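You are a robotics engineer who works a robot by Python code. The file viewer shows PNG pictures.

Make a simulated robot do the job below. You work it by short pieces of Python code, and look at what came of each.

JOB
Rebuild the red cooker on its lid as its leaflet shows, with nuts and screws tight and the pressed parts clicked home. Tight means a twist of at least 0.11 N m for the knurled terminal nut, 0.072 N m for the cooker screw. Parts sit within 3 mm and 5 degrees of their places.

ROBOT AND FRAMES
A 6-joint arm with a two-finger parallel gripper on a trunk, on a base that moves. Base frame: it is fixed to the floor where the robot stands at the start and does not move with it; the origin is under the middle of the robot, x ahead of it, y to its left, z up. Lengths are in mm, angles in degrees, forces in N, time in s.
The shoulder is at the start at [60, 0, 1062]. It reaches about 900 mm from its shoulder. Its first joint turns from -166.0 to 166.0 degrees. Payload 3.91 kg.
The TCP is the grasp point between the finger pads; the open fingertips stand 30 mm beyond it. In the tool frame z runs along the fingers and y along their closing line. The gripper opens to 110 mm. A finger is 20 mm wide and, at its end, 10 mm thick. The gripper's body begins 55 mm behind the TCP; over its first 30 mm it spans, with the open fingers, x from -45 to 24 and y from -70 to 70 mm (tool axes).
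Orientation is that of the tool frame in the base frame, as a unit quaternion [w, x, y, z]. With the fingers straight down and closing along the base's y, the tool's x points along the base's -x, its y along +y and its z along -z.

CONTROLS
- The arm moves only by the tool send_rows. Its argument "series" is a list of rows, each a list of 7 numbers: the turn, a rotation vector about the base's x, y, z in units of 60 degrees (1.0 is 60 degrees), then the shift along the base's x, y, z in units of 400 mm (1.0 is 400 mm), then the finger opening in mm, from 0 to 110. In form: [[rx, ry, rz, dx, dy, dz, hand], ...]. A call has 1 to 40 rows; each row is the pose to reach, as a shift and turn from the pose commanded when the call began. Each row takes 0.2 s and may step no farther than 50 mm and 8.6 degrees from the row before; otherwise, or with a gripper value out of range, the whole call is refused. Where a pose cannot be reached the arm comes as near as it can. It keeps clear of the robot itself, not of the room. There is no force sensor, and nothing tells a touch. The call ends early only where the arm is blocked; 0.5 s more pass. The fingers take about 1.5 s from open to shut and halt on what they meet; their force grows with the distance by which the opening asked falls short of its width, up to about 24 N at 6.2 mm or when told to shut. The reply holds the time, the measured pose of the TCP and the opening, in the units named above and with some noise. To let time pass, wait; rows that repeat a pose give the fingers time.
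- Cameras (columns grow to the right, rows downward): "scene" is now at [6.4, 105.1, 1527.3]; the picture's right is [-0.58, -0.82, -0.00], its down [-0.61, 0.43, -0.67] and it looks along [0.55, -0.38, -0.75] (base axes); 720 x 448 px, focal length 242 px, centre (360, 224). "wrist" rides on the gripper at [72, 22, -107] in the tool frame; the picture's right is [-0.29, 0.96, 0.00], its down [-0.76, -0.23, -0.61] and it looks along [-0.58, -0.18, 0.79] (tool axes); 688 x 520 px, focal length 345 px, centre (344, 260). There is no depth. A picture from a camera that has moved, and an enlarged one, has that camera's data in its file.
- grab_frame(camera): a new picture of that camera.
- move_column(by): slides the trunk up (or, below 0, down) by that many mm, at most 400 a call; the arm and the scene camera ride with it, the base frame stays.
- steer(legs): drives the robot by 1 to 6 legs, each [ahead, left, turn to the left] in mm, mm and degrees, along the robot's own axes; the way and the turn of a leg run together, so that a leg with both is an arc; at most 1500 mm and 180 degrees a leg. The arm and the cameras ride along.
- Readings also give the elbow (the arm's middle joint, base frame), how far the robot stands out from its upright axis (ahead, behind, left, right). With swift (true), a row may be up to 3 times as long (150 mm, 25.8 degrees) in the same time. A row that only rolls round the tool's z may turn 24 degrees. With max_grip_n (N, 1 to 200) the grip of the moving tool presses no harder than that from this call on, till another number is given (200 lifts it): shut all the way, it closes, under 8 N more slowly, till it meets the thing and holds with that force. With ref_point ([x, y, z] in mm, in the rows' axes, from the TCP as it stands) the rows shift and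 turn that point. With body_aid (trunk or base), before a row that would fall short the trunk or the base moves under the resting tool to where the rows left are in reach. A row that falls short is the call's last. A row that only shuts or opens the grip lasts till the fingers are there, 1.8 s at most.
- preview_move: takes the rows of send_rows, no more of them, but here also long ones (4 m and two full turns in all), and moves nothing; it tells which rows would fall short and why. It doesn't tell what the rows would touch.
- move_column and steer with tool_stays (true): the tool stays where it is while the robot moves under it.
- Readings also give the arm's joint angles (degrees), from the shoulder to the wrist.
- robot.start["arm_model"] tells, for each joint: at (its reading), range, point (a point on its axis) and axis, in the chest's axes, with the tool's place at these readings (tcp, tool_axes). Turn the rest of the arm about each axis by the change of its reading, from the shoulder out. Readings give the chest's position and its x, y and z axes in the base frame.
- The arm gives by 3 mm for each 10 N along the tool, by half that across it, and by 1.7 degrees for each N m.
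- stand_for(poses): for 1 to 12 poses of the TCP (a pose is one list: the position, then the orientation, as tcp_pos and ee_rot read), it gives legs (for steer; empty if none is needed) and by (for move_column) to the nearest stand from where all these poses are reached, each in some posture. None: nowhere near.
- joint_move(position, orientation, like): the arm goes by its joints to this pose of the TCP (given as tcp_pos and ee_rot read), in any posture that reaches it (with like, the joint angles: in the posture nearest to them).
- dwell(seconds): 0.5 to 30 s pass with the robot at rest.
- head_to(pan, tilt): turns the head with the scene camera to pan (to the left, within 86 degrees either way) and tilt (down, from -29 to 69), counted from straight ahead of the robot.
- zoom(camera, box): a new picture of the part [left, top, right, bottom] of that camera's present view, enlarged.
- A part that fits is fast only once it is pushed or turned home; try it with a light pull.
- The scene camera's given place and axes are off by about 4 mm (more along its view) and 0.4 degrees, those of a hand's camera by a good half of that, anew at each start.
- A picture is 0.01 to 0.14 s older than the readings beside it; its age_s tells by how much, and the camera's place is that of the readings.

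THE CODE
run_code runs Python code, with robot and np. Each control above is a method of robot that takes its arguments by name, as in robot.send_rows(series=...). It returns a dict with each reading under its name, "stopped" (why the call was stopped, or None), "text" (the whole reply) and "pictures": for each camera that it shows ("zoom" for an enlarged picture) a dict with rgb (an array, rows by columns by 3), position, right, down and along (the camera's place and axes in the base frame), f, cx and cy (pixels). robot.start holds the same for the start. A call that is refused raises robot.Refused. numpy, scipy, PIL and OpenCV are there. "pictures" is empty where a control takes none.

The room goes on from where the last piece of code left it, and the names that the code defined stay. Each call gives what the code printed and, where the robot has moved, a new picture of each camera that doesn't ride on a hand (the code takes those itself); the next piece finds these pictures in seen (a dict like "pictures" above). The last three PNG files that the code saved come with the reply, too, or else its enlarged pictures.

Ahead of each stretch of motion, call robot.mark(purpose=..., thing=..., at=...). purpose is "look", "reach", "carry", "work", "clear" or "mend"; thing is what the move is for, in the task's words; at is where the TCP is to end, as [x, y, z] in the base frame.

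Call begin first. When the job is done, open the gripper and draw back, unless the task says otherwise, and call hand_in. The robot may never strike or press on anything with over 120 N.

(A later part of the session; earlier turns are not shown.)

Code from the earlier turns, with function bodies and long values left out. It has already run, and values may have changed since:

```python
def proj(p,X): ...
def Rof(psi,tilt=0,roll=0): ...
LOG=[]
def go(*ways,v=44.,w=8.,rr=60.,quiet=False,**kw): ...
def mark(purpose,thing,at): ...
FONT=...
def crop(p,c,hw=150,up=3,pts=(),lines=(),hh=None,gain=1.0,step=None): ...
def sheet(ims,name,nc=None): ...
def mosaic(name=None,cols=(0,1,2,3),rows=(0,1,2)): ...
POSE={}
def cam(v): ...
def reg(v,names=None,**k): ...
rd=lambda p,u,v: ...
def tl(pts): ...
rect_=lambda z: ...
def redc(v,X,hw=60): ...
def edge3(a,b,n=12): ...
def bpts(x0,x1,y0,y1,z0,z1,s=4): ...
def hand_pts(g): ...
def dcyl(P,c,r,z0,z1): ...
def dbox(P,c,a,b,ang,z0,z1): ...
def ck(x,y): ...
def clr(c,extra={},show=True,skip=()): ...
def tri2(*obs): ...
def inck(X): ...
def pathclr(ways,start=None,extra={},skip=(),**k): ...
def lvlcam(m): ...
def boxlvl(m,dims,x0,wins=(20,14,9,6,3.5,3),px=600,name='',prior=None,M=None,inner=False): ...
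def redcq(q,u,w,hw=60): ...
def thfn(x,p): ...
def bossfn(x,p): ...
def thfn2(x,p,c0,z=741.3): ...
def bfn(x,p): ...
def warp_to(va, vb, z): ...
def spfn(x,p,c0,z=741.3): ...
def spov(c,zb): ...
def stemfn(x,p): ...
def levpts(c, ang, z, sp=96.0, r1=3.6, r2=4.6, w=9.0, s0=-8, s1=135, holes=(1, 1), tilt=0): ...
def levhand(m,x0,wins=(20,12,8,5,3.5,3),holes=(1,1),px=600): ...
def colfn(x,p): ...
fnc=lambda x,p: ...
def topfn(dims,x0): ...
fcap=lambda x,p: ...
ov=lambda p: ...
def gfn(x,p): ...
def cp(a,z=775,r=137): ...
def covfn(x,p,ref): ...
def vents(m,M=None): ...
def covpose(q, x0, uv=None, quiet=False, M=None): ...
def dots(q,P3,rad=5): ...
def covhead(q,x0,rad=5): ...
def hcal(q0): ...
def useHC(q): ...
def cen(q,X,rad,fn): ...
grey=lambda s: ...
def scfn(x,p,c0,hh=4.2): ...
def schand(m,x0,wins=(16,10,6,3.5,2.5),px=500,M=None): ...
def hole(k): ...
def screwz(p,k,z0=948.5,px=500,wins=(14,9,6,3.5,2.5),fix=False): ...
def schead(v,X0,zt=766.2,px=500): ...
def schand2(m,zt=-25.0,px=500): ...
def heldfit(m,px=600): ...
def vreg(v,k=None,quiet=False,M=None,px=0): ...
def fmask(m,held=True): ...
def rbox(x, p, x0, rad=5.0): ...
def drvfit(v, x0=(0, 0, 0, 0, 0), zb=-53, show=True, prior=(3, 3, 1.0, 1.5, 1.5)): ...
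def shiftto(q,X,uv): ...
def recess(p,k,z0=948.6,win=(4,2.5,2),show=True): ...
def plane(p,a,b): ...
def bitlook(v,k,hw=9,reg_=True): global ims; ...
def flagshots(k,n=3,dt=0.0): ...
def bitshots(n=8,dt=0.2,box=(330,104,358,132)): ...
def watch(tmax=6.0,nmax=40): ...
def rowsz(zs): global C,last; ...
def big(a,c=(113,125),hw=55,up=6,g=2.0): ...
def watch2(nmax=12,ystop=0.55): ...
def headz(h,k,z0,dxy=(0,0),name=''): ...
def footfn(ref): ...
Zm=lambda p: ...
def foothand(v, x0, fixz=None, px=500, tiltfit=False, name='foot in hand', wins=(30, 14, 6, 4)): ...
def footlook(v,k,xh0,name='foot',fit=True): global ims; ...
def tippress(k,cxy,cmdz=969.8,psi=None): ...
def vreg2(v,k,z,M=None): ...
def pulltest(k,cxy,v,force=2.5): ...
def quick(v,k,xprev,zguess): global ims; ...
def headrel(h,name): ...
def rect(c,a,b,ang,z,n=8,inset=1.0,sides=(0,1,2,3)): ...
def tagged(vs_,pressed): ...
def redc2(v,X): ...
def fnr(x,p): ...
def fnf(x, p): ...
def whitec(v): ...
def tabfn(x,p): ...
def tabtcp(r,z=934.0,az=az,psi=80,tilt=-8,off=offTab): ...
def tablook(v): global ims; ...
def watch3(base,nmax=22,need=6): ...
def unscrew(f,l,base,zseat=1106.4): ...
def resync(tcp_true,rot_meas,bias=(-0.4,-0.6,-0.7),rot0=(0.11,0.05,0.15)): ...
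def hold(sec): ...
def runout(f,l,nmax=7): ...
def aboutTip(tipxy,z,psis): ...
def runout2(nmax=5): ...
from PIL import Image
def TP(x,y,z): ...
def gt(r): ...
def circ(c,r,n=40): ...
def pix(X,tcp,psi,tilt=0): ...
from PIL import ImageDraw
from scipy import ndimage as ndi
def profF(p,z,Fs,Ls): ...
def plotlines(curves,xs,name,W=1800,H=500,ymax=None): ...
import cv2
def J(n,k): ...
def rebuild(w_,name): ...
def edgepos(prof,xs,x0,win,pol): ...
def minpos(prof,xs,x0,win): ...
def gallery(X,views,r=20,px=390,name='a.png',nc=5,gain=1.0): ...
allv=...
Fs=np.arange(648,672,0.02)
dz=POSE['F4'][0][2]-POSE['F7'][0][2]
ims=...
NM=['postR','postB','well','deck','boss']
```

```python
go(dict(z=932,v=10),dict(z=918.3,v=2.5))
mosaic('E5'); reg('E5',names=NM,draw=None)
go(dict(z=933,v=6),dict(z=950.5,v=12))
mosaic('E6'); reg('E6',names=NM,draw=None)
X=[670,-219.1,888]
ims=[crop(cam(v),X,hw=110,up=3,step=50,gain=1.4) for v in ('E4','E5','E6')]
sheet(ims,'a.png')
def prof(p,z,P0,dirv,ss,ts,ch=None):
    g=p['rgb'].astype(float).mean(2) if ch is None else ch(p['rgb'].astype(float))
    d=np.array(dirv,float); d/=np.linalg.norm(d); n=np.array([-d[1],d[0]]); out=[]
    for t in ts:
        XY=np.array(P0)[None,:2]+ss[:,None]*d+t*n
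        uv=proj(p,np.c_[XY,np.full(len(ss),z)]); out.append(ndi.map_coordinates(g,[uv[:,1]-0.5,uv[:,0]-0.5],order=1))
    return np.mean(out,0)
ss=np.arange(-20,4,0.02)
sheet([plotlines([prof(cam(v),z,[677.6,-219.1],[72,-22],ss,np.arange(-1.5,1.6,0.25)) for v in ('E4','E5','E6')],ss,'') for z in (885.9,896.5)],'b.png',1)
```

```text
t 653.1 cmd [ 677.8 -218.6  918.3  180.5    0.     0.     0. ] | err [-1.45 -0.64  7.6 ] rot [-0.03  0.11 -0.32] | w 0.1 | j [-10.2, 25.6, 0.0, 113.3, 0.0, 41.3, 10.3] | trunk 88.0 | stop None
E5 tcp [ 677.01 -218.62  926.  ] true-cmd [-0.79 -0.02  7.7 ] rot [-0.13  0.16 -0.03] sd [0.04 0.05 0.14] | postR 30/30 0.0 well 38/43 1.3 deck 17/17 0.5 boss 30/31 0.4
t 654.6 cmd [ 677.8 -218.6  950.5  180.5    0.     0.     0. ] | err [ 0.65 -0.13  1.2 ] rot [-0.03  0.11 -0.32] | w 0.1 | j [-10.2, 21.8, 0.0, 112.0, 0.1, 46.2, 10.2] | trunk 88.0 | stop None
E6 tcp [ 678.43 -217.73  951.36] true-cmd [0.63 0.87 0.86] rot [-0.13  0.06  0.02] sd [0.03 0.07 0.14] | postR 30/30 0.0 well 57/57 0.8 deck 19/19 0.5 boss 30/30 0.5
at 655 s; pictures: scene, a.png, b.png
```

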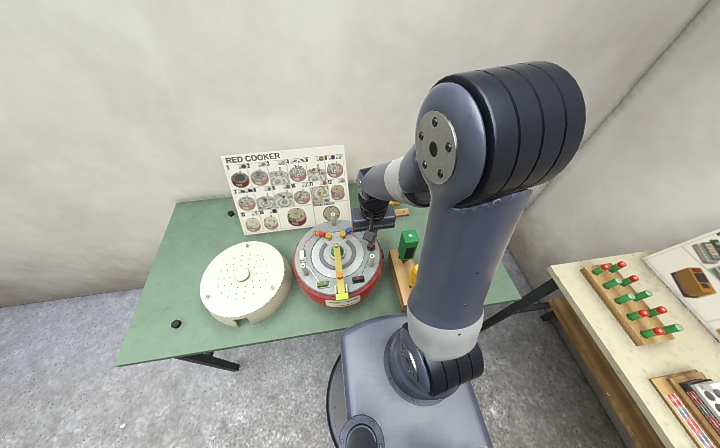

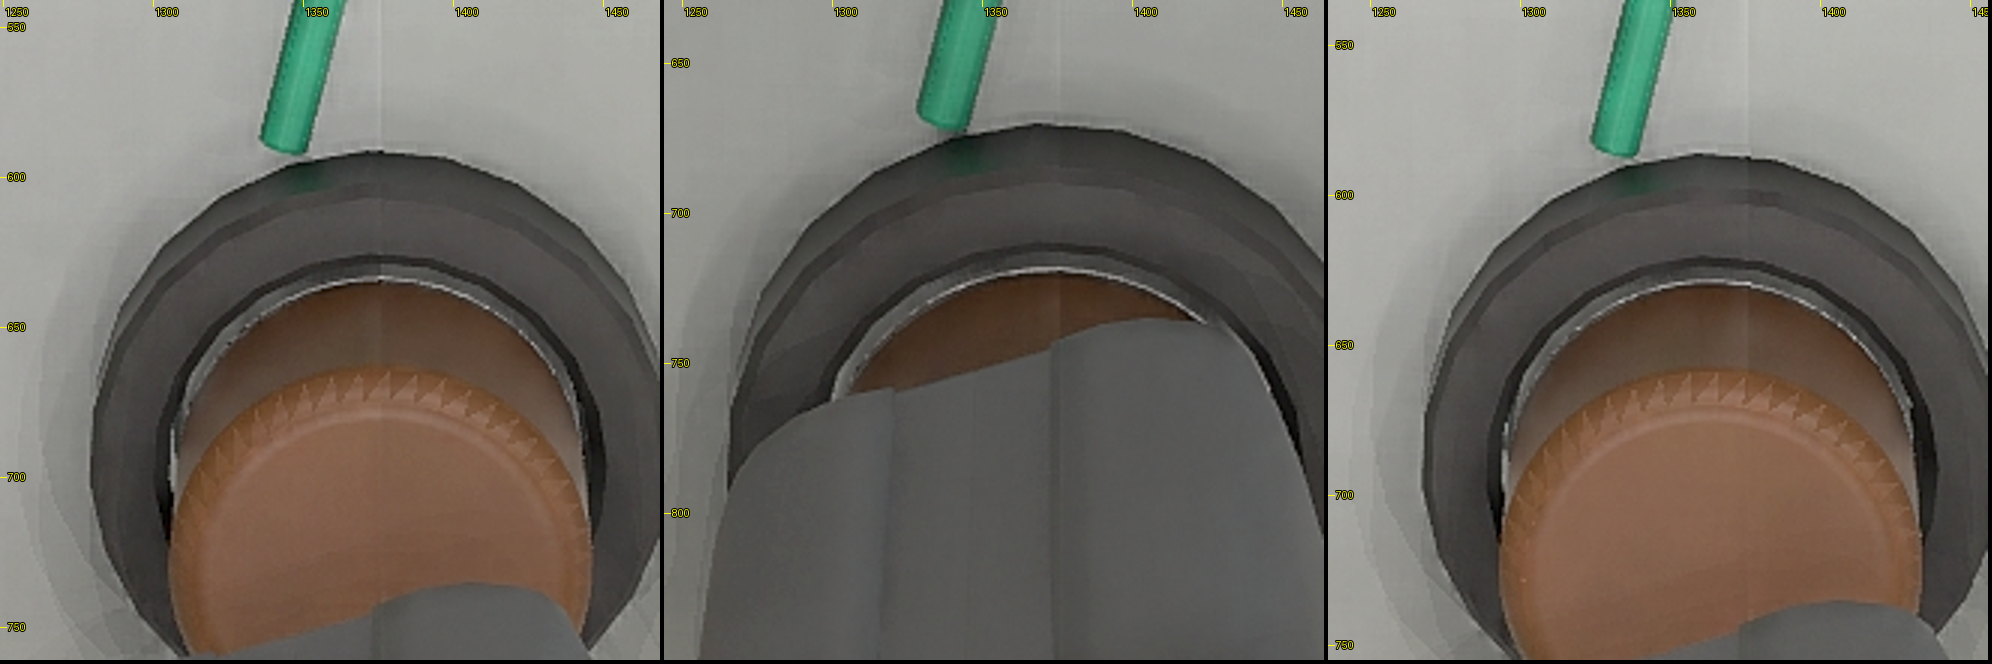

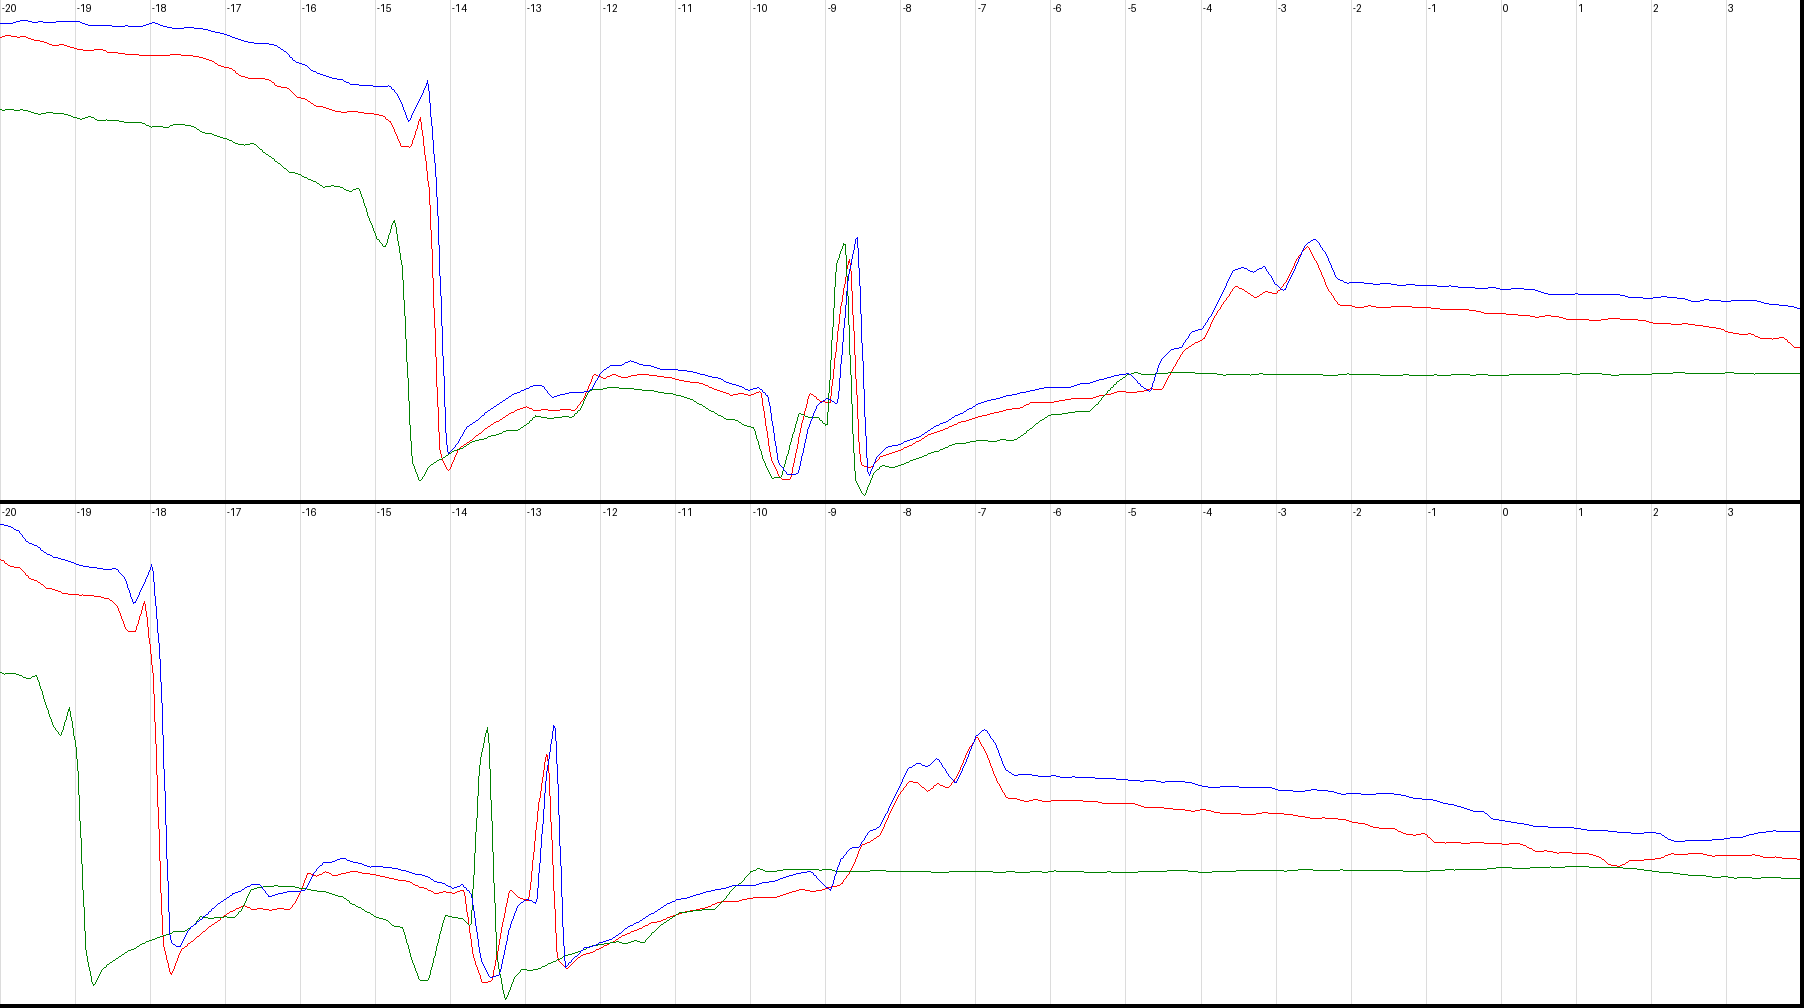

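```python
from scipy.optimize import least_squares
from scipy.spatial import ConvexHull
def solid(x,y,zt,R,rho,Hb,na=180):
    a=np.linspace(0,2*np.pi,na,endpoint=False); P_=[np.c_[x+R*np.cos(a),y+R*np.sin(a),np.full(na,zt-Hb)]]
    for b in np.radians([0,15,30,45,60,75,90]):
        r=R-rho+rho*np.cos(b); P_.append(np.c_[x+r*np.cos(a),y+r*np.sin(a),np.full(na,zt-rho+rho*np.sin(b))])
    return np.vstack(P_)
def outline_obs(q,P3,ch,win=4,thr=2.0,M=None,step=3.0,pol=-1):
    uv=proj(q,P3); H=uv[ConvexHull(uv).vertices]; H=np.vstack([H,H[:1]])
    seg=np.diff(H,axis=0); ln=np.linalg.norm(seg,axis=1); cs=np.r_[0,np.cumsum(ln)]
    s=np.arange(0,cs[-1],step); i=np.searchsorted(cs,s,side='right')-1
    pts=H[i]+seg[i]*((s-cs[i])/ln[i])[:,None]; n=np.c_[seg[i,1],-seg[i,0]]/ln[i][:,None]
    if ((pts-pts.mean(0))*n).sum()<0: n=-n
    l,t=np.floor(uv.min(0)-20).astype(int); r,b=np.ceil(uv.max(0)+20).astype(int); l=max(l,0); t=max(t,0)
    g=ch(q['rgb'][t:b,l:r].astype(float)); ds=np.arange(-win-3,win+3.01,0.1); tg=np.c_[-n[:,1],n[:,0]]
    pr=np.mean([ndi.map_coordinates(g,[(pts[:,1,None]+k*tg[:,1,None]+ds*n[:,1,None])-0.5-t,(pts[:,0,None]+k*tg[:,0,None]+ds*n[:,0,None])-0.5-l],order=1,mode='nearest') for k in (-1.5,0,1.5)],0)
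    gr=ndi.gaussian_filter1d(pr,8,axis=1,order=1)*10*pol; gr[:,np.abs(ds)>win]=-1e9
    j=gr.argmax(1); st=gr.max(1); ok=(st>thr)&(np.abs(ds[j])<win-0.15)
    e=pts+ds[j][:,None]*n
    if M is not None: ok&=M[np.clip(e[:,1].astype(int),0,M.shape[0]-1),np.clip(e[:,0].astype(int),0,M.shape[1]-1)]==0
    return e[ok],n[ok]
def sres(q,P3,e,n): return (proj(q,P3)@n.T).max(0)-(e*n).sum(1)
redn=lambda a:100*(a[...,0]-0.5*a[...,1]-0.5*a[...,2])/(a.sum(2)/3+25)
def fitbrown(v,shape,x0,fixz=False):
    q=cam(v); x=np.array(x0,float)
    for win in (9,5,2.5,2):
        e,n=outline_obs(q,solid(*x,*shape),redn,win=win,thr=3)
        f=(lambda y:sres(q,solid(y[0],y[1],x[2],*shape),e,n)) if (fixz or win>6) else (lambda y:sres(q,solid(*y,*shape),e,n))
        s=least_squares(lambda d:f(x+d),np.zeros(3),loss='cauchy',f_scale=0.4,diff_step=None,x_scale=1); x=x+s.x
    return x,e,n,s.fun
late=['K4','K7','K10','L4','P1','P2','M6','E1','E3','E4','E6']
sh=[9.0,1.5,10.0]; OBS={}
for v in late:
    x,e,n,r=fitbrown(v,sh,[677.6,-219.1,896.5],fixz=True); OBS[v]=(x,e,n); print(v,np.round(x,2),len(e),'%.2f'%np.median(np.abs(r)))
def allres(y):
    return np.concatenate([sres(cam(v),solid(OBS[v][0][0]+y[3+2*i],OBS[v][0][1]+y[4+2*i],896.5,*y[:3],na=90),*OBS[v][1:]) for i,v in enumerate(late)])
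s=least_squares(allres,np.r_[sh,np.zeros(2*len(late))],loss='cauchy',f_scale=0.4); sh=s.x[:3]; print(sh,np.median(np.abs(s.fun)))
```

```text
K4 [ 678.02 -219.81  896.5 ] 112 0.28
K7 [ 677.85 -220.07  896.5 ] 103 0.27
K10 [ 677.81 -220.07  896.5 ] 104 0.30
L4 [ 678.08 -219.76  896.5 ] 101 0.19
P1 [ 678.1  -219.79  896.5 ] 104 0.23
P2 [ 678.11 -219.8   896.5 ] 107 0.19
M6 [ 678.53 -219.92  896.5 ] 89 0.27
E1 [ 677.29 -219.58  896.5 ] 85 0.31
E3 [ 677.17 -219.66  896.5 ] 88 0.35
E4 [ 677.84 -219.09  896.5 ] 100 0.20
E6 [ 677.93 -219.1   896.5 ] 103 0.30
[ 8.99  1.49 10.51] 0.21247585365955501
at 655 s; pictures: none, as the robot has not moved
```

```python
ims=[]
for v,x0 in [(v,OBS[v][0]) for v in late]+[('G4',[678.3,-218.8,914.8]),('G5',[678.4,-219.3,898.5]),('G6',[677.8,-219.1,896.5]),('G7',[677.8,-219.1,896.5])]:
    x,e,n,r=fitbrown(v,sh,x0); print(v,np.round(x,2),len(e),'%.2f'%np.median(np.abs(r)),'tcp z %.2f'%POSE[v][0][2],'top-tcp %.2f'%(x[2]-POSE[v][0][2]))
    if v in('G4','G5','G6','G7','E4','E6'):
        c=proj(cam(v),x-[0,0,5]); im=crop(cam(v),tuple(c),hw=130,up=2,step=100,gain=1.4); d=ImageDraw.Draw(im); l,t=np.round(c).astype(int)-130
        for ee,rr in zip(e,r): 
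            u,w=(ee[0]-l)*2,(ee[1]-t)*2; d.ellipse([u-1,w-1,u+1,w+1],fill=(0,255,0) if abs(rr)<0.6 else (255,0,255))
        ims.append(im)
sheet(ims,'a.png',3)
```

```text
K4 [ 677.84 -219.47  896.93] 143 0.20 tcp z 954.12 top-tcp -57.18
K7 [ 677.53 -219.52  897.04] 150 0.29 tcp z 920.13 top-tcp -23.09
K10 [ 677.54 -219.59  896.97] 152 0.30 tcp z 920.00 top-tcp -23.03
L4 [ 677.84 -219.31  897.11] 130 0.20 tcp z 969.60 top-tcp -72.49
P1 [ 677.91 -219.42  896.96] 139 0.20 tcp z 959.54 top-tcp -62.57
P2 [ 677.85 -219.35  897.07] 138 0.18 tcp z 957.76 top-tcp -60.69
M6 [ 677.85 -219.26  897.26] 123 0.29 tcp z 944.24 top-tcp -46.98
E1 [ 676.81 -218.35  898.06] 133 0.35 tcp z 960.12 top-tcp -62.06
E3 [ 676.86 -218.96  897.63] 135 0.40 tcp z 959.42 top-tcp -61.79
E4 [ 678.04 -219.15  896.38] 101 0.26 tcp z 950.66 top-tcp -54.28
E6 [ 678.05 -219.12  896.64] 103 0.31 tcp z 951.36 top-tcp -54.72
G4 [ 678.97 -218.79  913.99] 134 0.20 tcp z 937.01 top-tcp -23.02
G5 [ 678.94 -219.24  897.55] 119 0.30 tcp z 920.69 top-tcp -23.14
G6 [ 678.4  -218.94  895.51] 121 0.25 tcp z 918.70 top-tcp -23.19
G7 [ 678.43 -218.95  895.69] 127 0.21 tcp z 918.84 top-tcp -23.15
at 655 s; pictures: a.png
```

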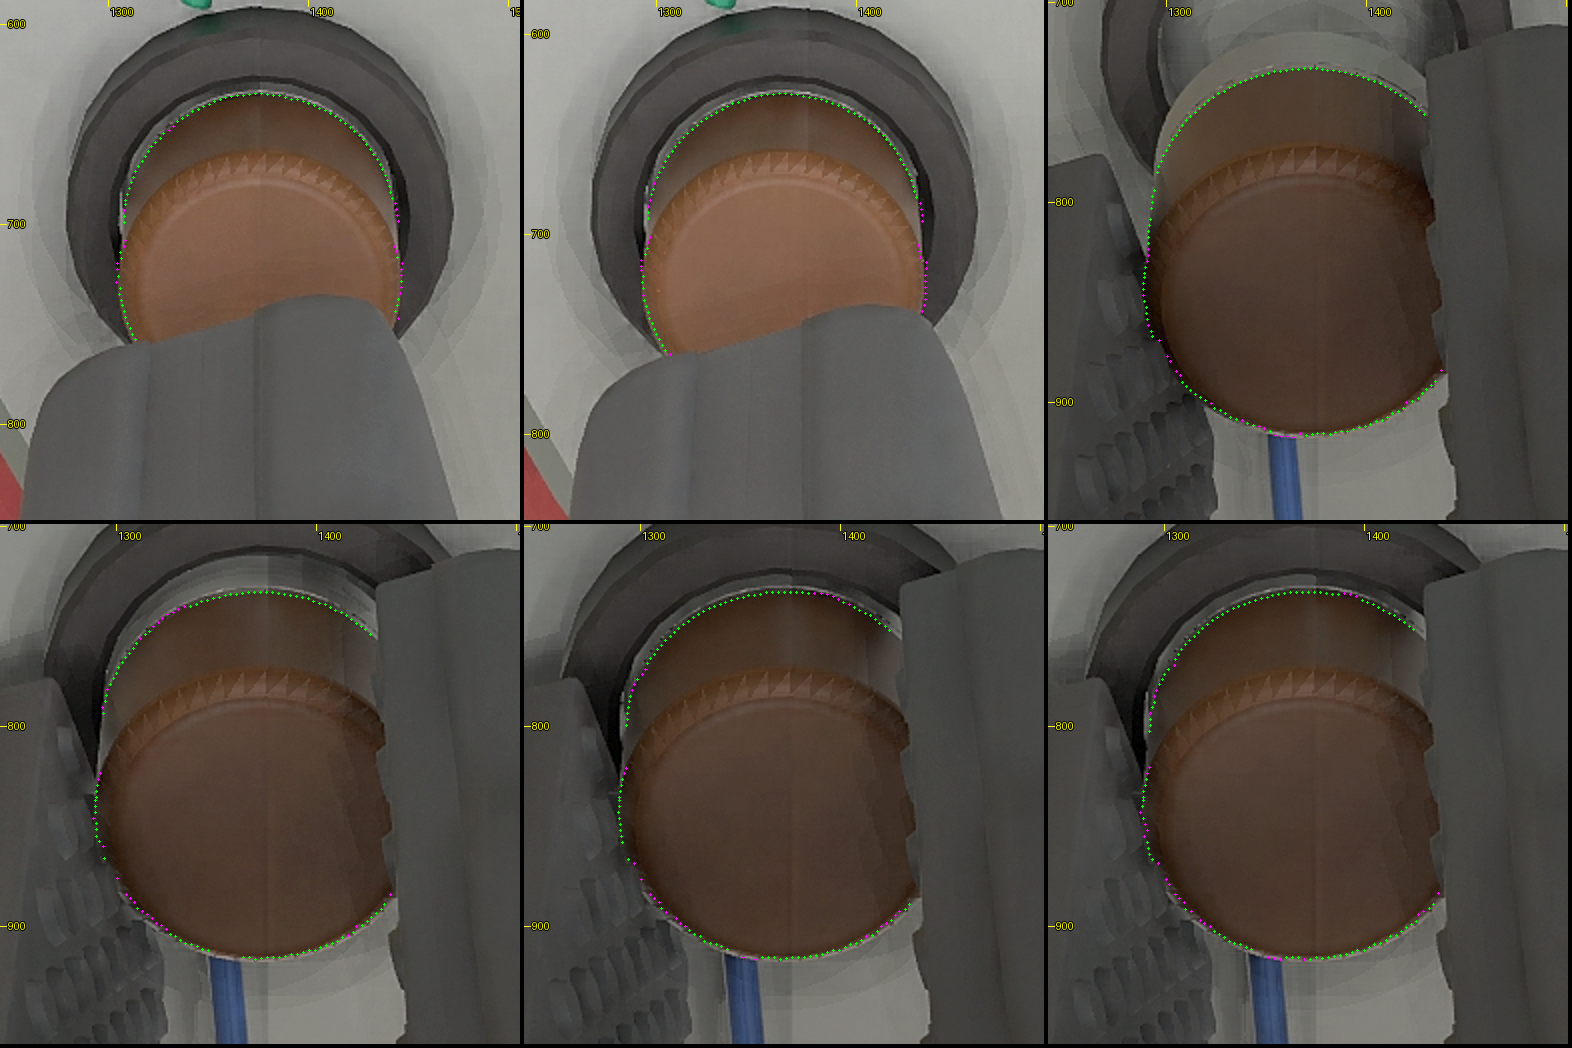

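```python
def rect(q,c,z,hw=11,res=0.025,ang=0,gain=1.0):
    s=np.arange(-hw,hw,res); A,B=np.meshgrid(s,s); ca,sa=np.cos(np.radians(ang)),np.sin(np.radians(ang))
    X=np.c_[(c[0]+B*ca-A*sa).ravel(),(c[1]+B*sa+A*ca).ravel(),np.full(A.size,z)]
    uv=proj(q,X); mx=(uv[:,0]-0.5).reshape(A.shape).astype(np.float32); my=(uv[:,1]-0.5).reshape(A.shape).astype(np.float32)
    return np.clip(cv2.remap(q['rgb'],mx,my,cv2.INTER_CUBIC).astype(float)*gain,0,255).astype(np.uint8)
ims=[]
for v,c,g in (('G6',(677.85,-219.1),2.0),('E4',(677.85,-219.1),1.3),('L4',(677.9,-219.4),1.3),('G4',None,2.0)):
    z=896.9
    if c is None: c=(678.45,-218.9); z=896.9+18.3
    ims.append(Image.fromarray(rect(cam(v),c,z,gain=g)))
    d=ImageDraw.Draw(ims[-1]); d.text((10,10),v,fill=(255,0,255),font=FONT)
sheet(ims,'a.png',2)
```

```text
at 655 s; pictures: a.png
```

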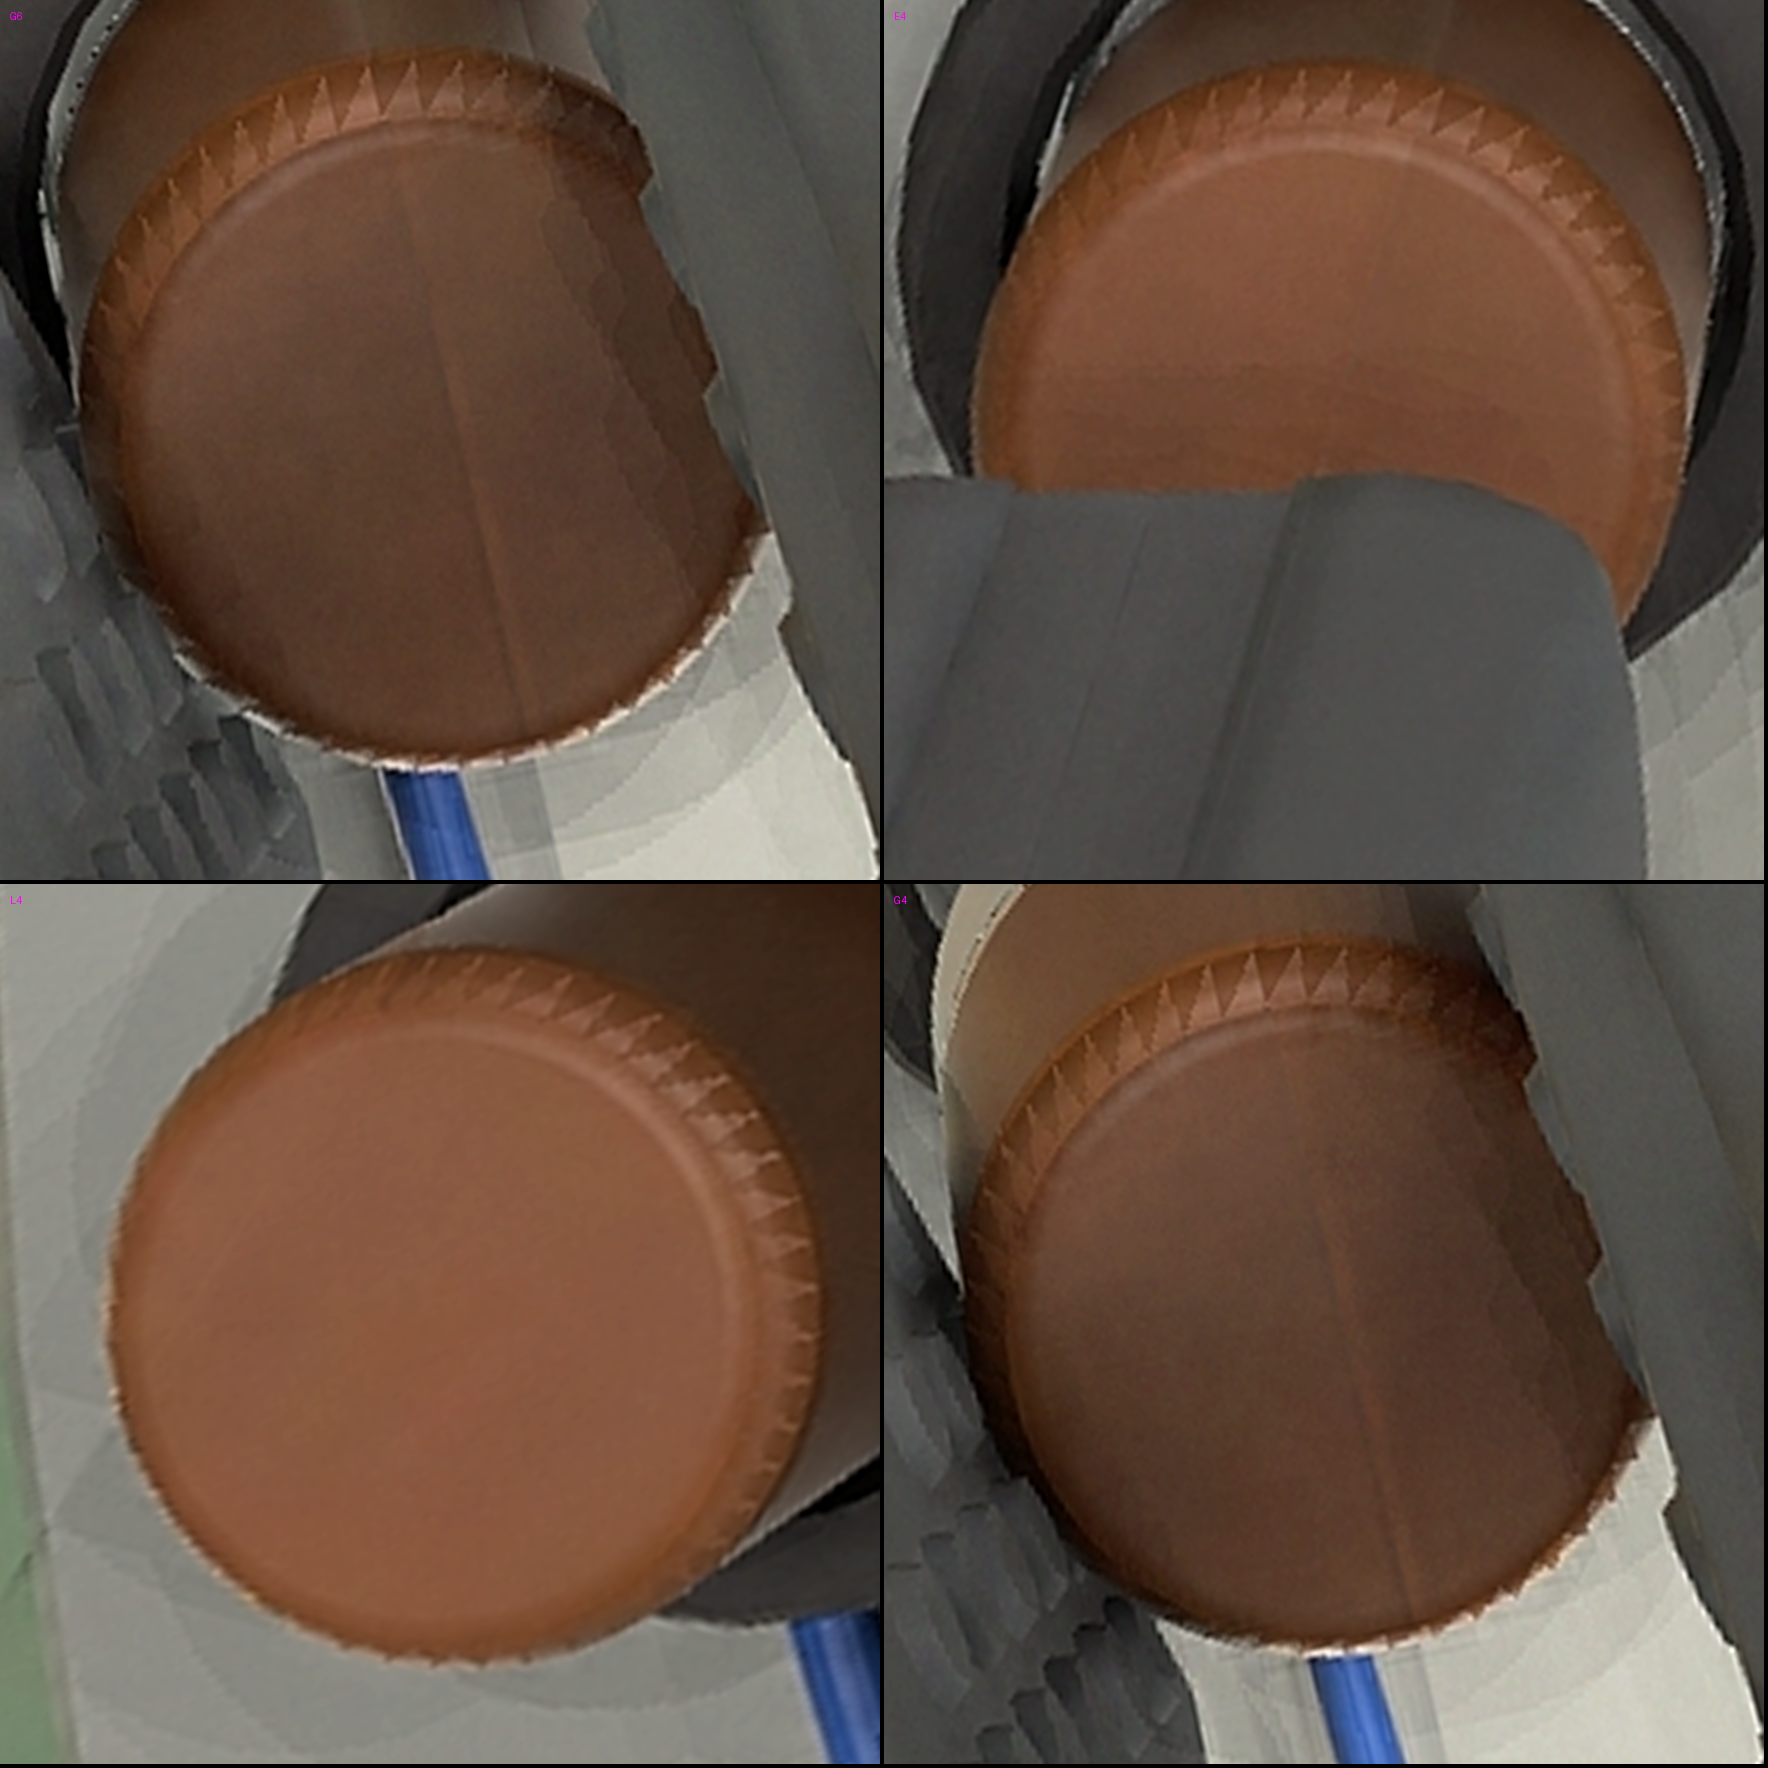

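```python
allv=['H4','H5','H6','H7','J4','J5','J6','J7','J8','K4','K7','L4','M6','N12','N17','P1','P2','E1','E3','E4']
gallery([575.5,-65.5,892],allv,r=24,name='a.png',gain=1.2,px=480,nc=4)
gallery([577,-165.8,892],allv,r=24,name='b.png',gain=1.6,px=480,nc=4)
```

```text
H4 [1381.  754.] tanF 0.12 tanL 0.47 dist 174
H5 [1373.  832.] tanF 0.15 tanL 0.53 dist 157
H6 [1376.  846.] tanF 0.16 tanL 0.54 dist 155
H7 [1376.  845.] tanF 0.16 tanL 0.54 dist 155
J4 [2230.  606.] tanF -0.06 tanL -0.45 dist 193
J5 [2306.  574.] tanF -0.05 tanL -0.49 dist 178
J6 [2324.  589.] tanF -0.07 tanL -0.50 dist 177
J7 [2334.  585.] tanF -0.07 tanL -0.51 dist 174
J8 [2334.  586.] tanF -0.07 tanL -0.51 dist 174
M6 [1729.  278.] tanF -0.21 tanL -0.18 dist 167
N12 [1732.  557.] tanF -0.39 tanL -0.15 dist 203
N17 [1752.  579.] tanF -0.41 tanL -0.16 dist 192
H4 [1551. 1287.] tanF 0.11 tanL 1.11 dist 234
H5 [1563. 1379.] tanF 0.14 tanL 1.26 dist 222
H6 [1568. 1395.] tanF 0.15 tanL 1.29 dist 221
H7 [1567. 1394.] tanF 0.15 tanL 1.29 dist 221
J4 [1393.  829.] tanF -0.07 tanL 0.12 dist 178
J5 [1374.  824.] tanF -0.06 tanL 0.14 dist 161
J6 [1382.  845.] tanF -0.08 tanL 0.14 dist 160
J7 [1377.  846.] tanF -0.08 tanL 0.14 dist 157
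J8 [1377.  846.] tanF -0.08 tanL 0.14 dist 157
M6 [863. 561.] tanF -0.21 tanL 0.44 dist 179
N12 [1051.  754.] tanF -0.39 tanL 0.38 dist 214
N17 [1034.  784.] tanF -0.41 tanL 0.41 dist 203
at 655 s; pictures: a.png, b.png
```

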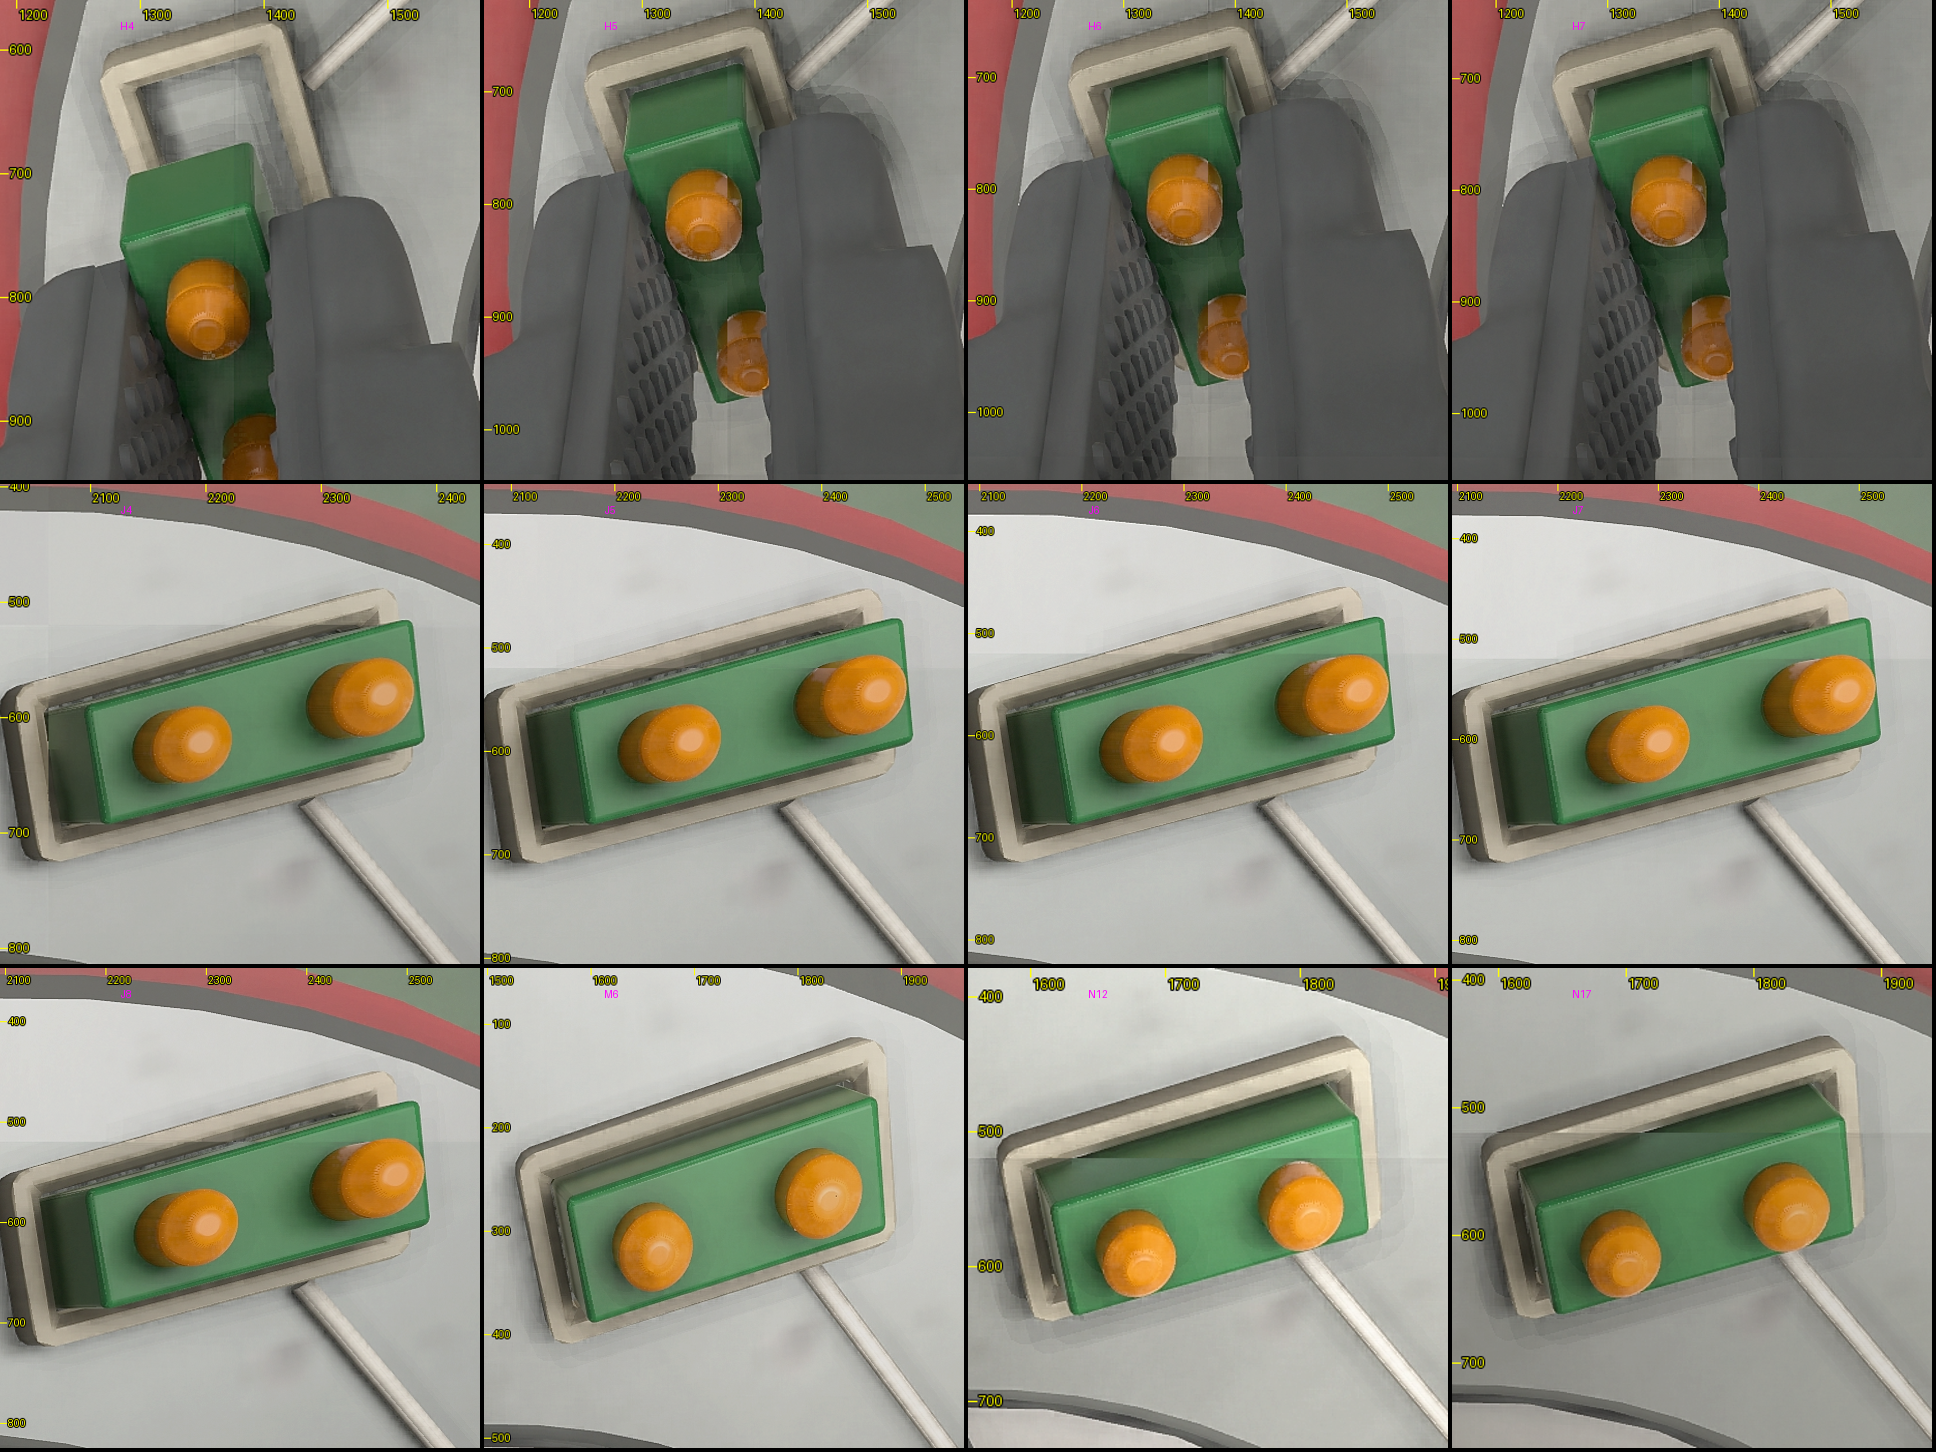

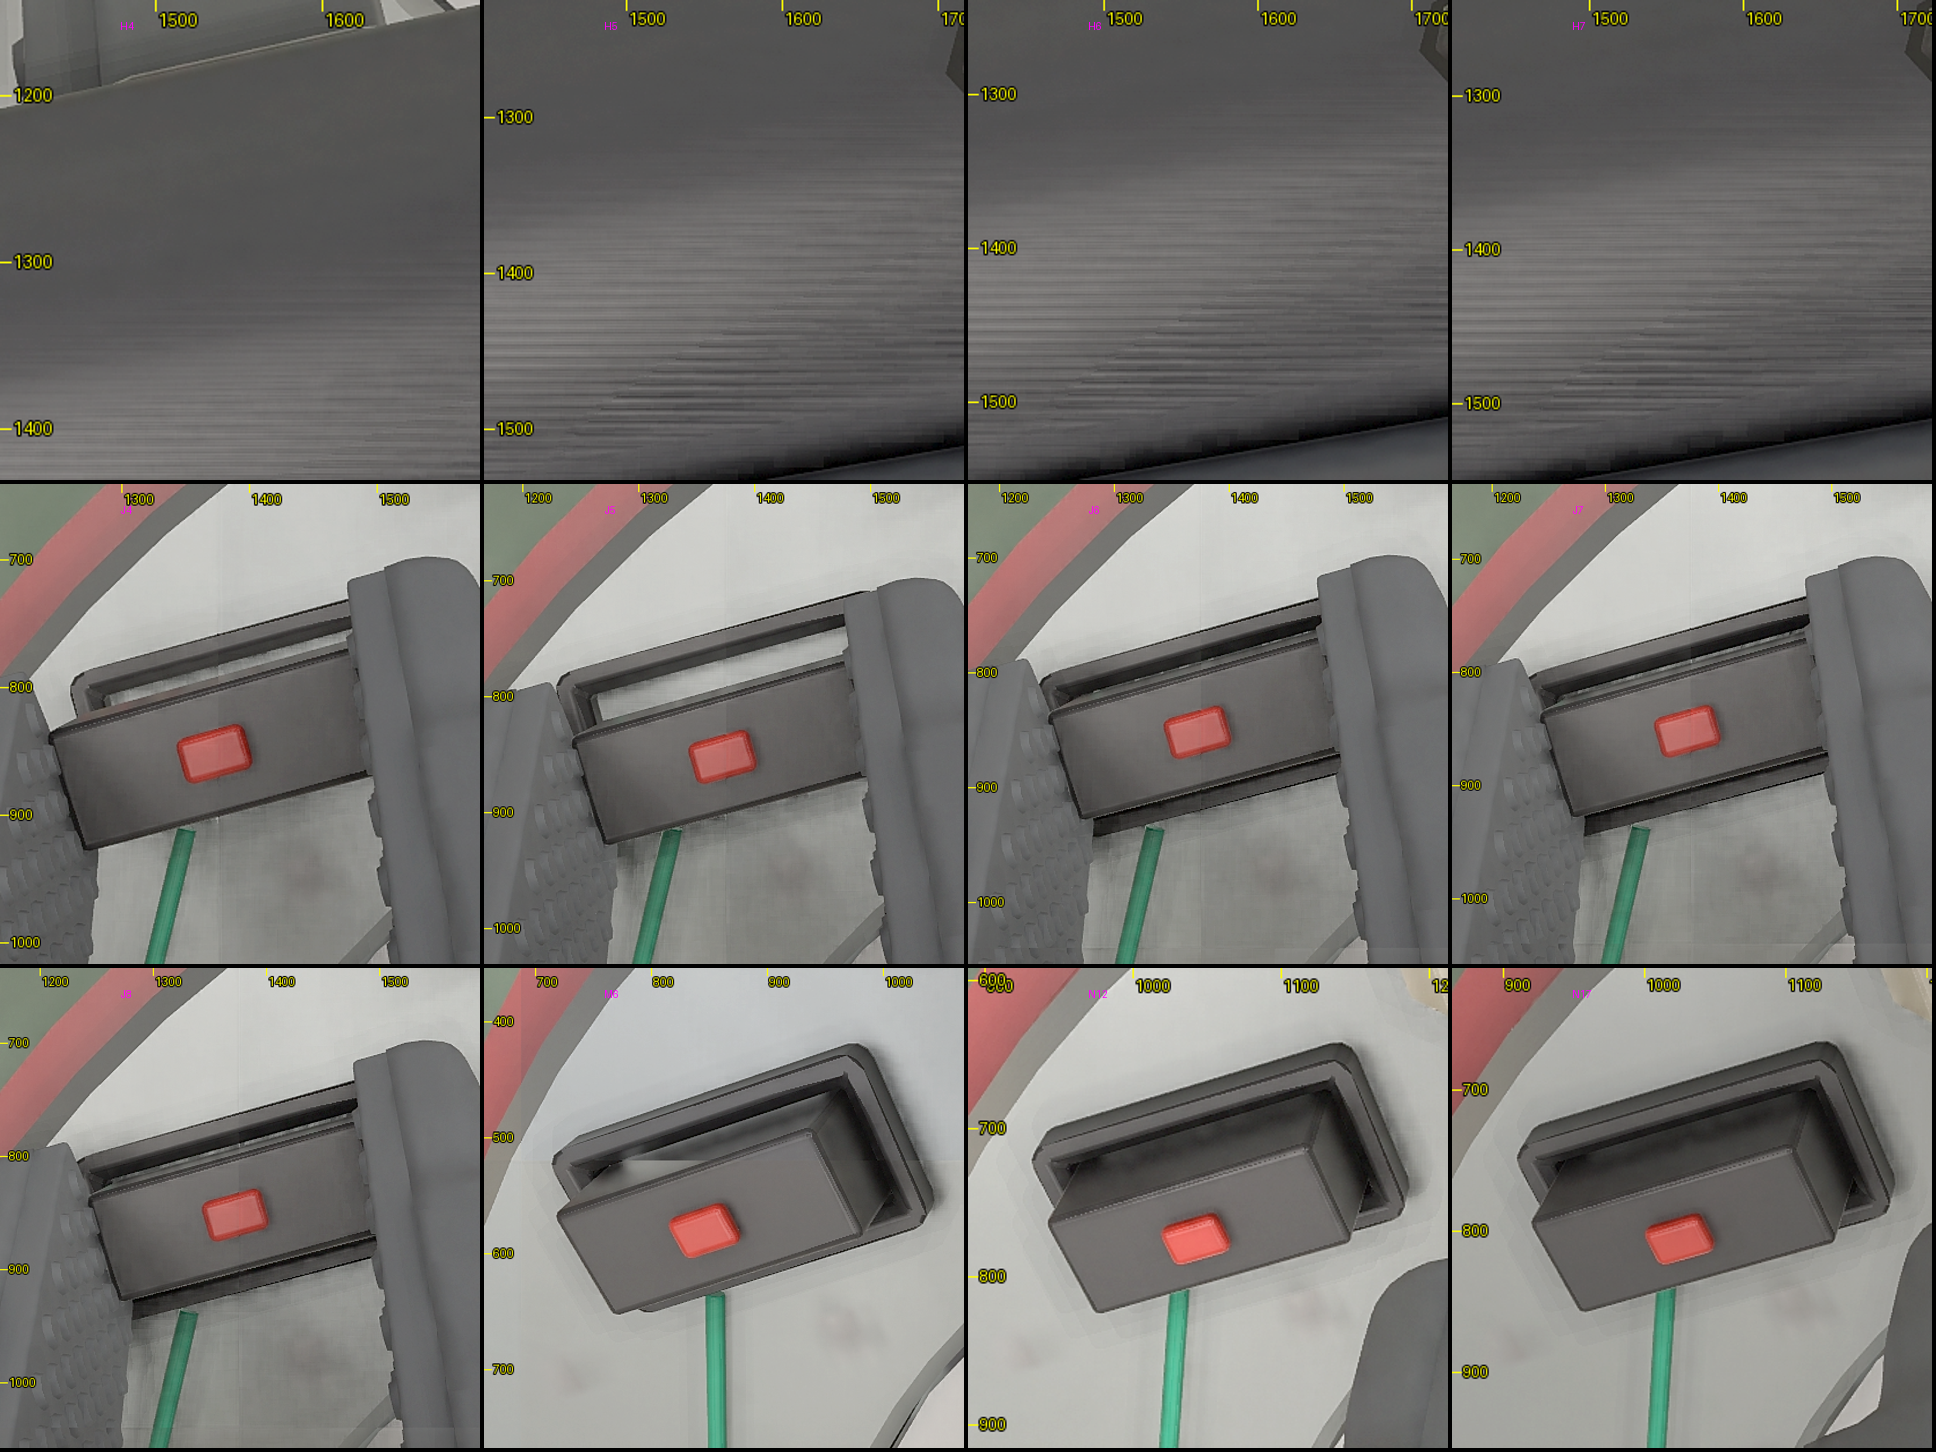

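```python
ims=[]
for v in ['H6','H7','J7','M6','N12']:
    for c in ((575.3,-56.5),(575.5,-74.5)):
        a=rect(cam(v),c,903.2,hw=4.5,res=0.025,gain=1.0).astype(float)
        g=a.mean(2); g=g-ndi.gaussian_filter(g,25); im=Image.fromarray(np.clip(128+g*9,0,255).astype(np.uint8)).convert('RGB')
        d=ImageDraw.Draw(im); d.text((10,10),v,fill=(255,0,255),font=FONT); d.line([(175,180),(185,180)],fill=(255,0,0)); d.line([(180,175),(180,185)],fill=(255,0,0)); ims.append(im)
ims=ims[0::2]+ims[1::2]
sheet(ims,'a.png',5)
```

```text
at 655 s; pictures: a.png
```

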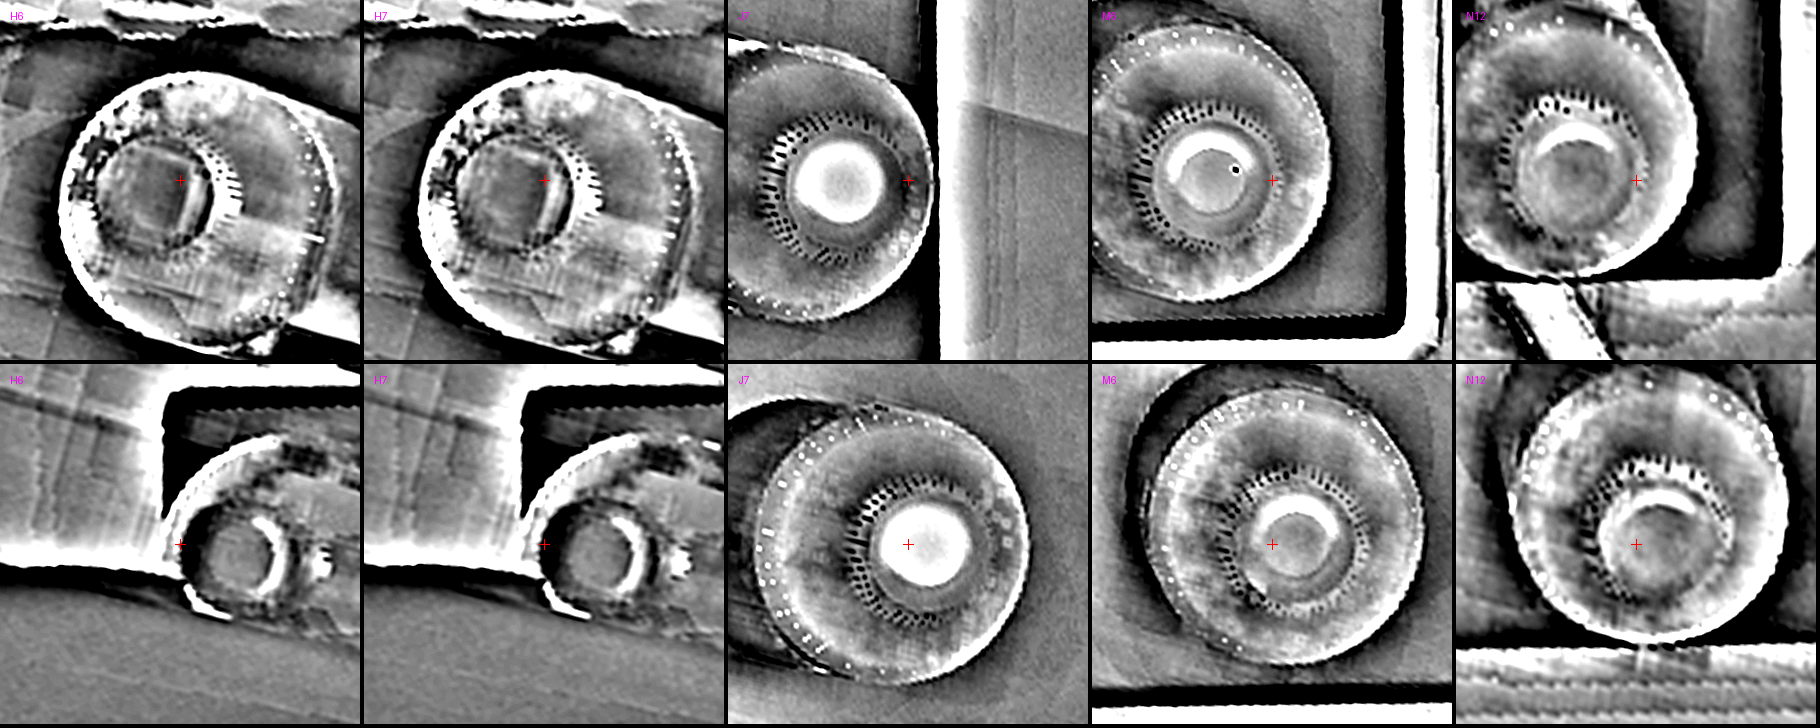

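```python
ims=[]
for v in ['H6','J7','M6']:
    a=rect(cam(v),(575.5,-65.5),895.4,hw=24,res=0.025,gain=1.3)[560:1360]; im=Image.fromarray(a); d=ImageDraw.Draw(im); d.text((10,10),v,fill=(255,0,255),font=FONT)
    for L_ in range(-88,-42,2): u=(L_+65.5+24)/0.025; d.line([(u,0),(u,8)],fill=(255,255,0)); d.text((u+2,30),str(L_),fill=(255,255,0))
    ims.append(im)
sheet(ims,'a.png',1)
```

```text
at 655 s; pictures: none, as the robot has not moved
```

```python
sheet([i.resize((1536,640),Image.LANCZOS) for i in ims],'a.png',1)
```

```text
at 655 s; pictures: a.png
```

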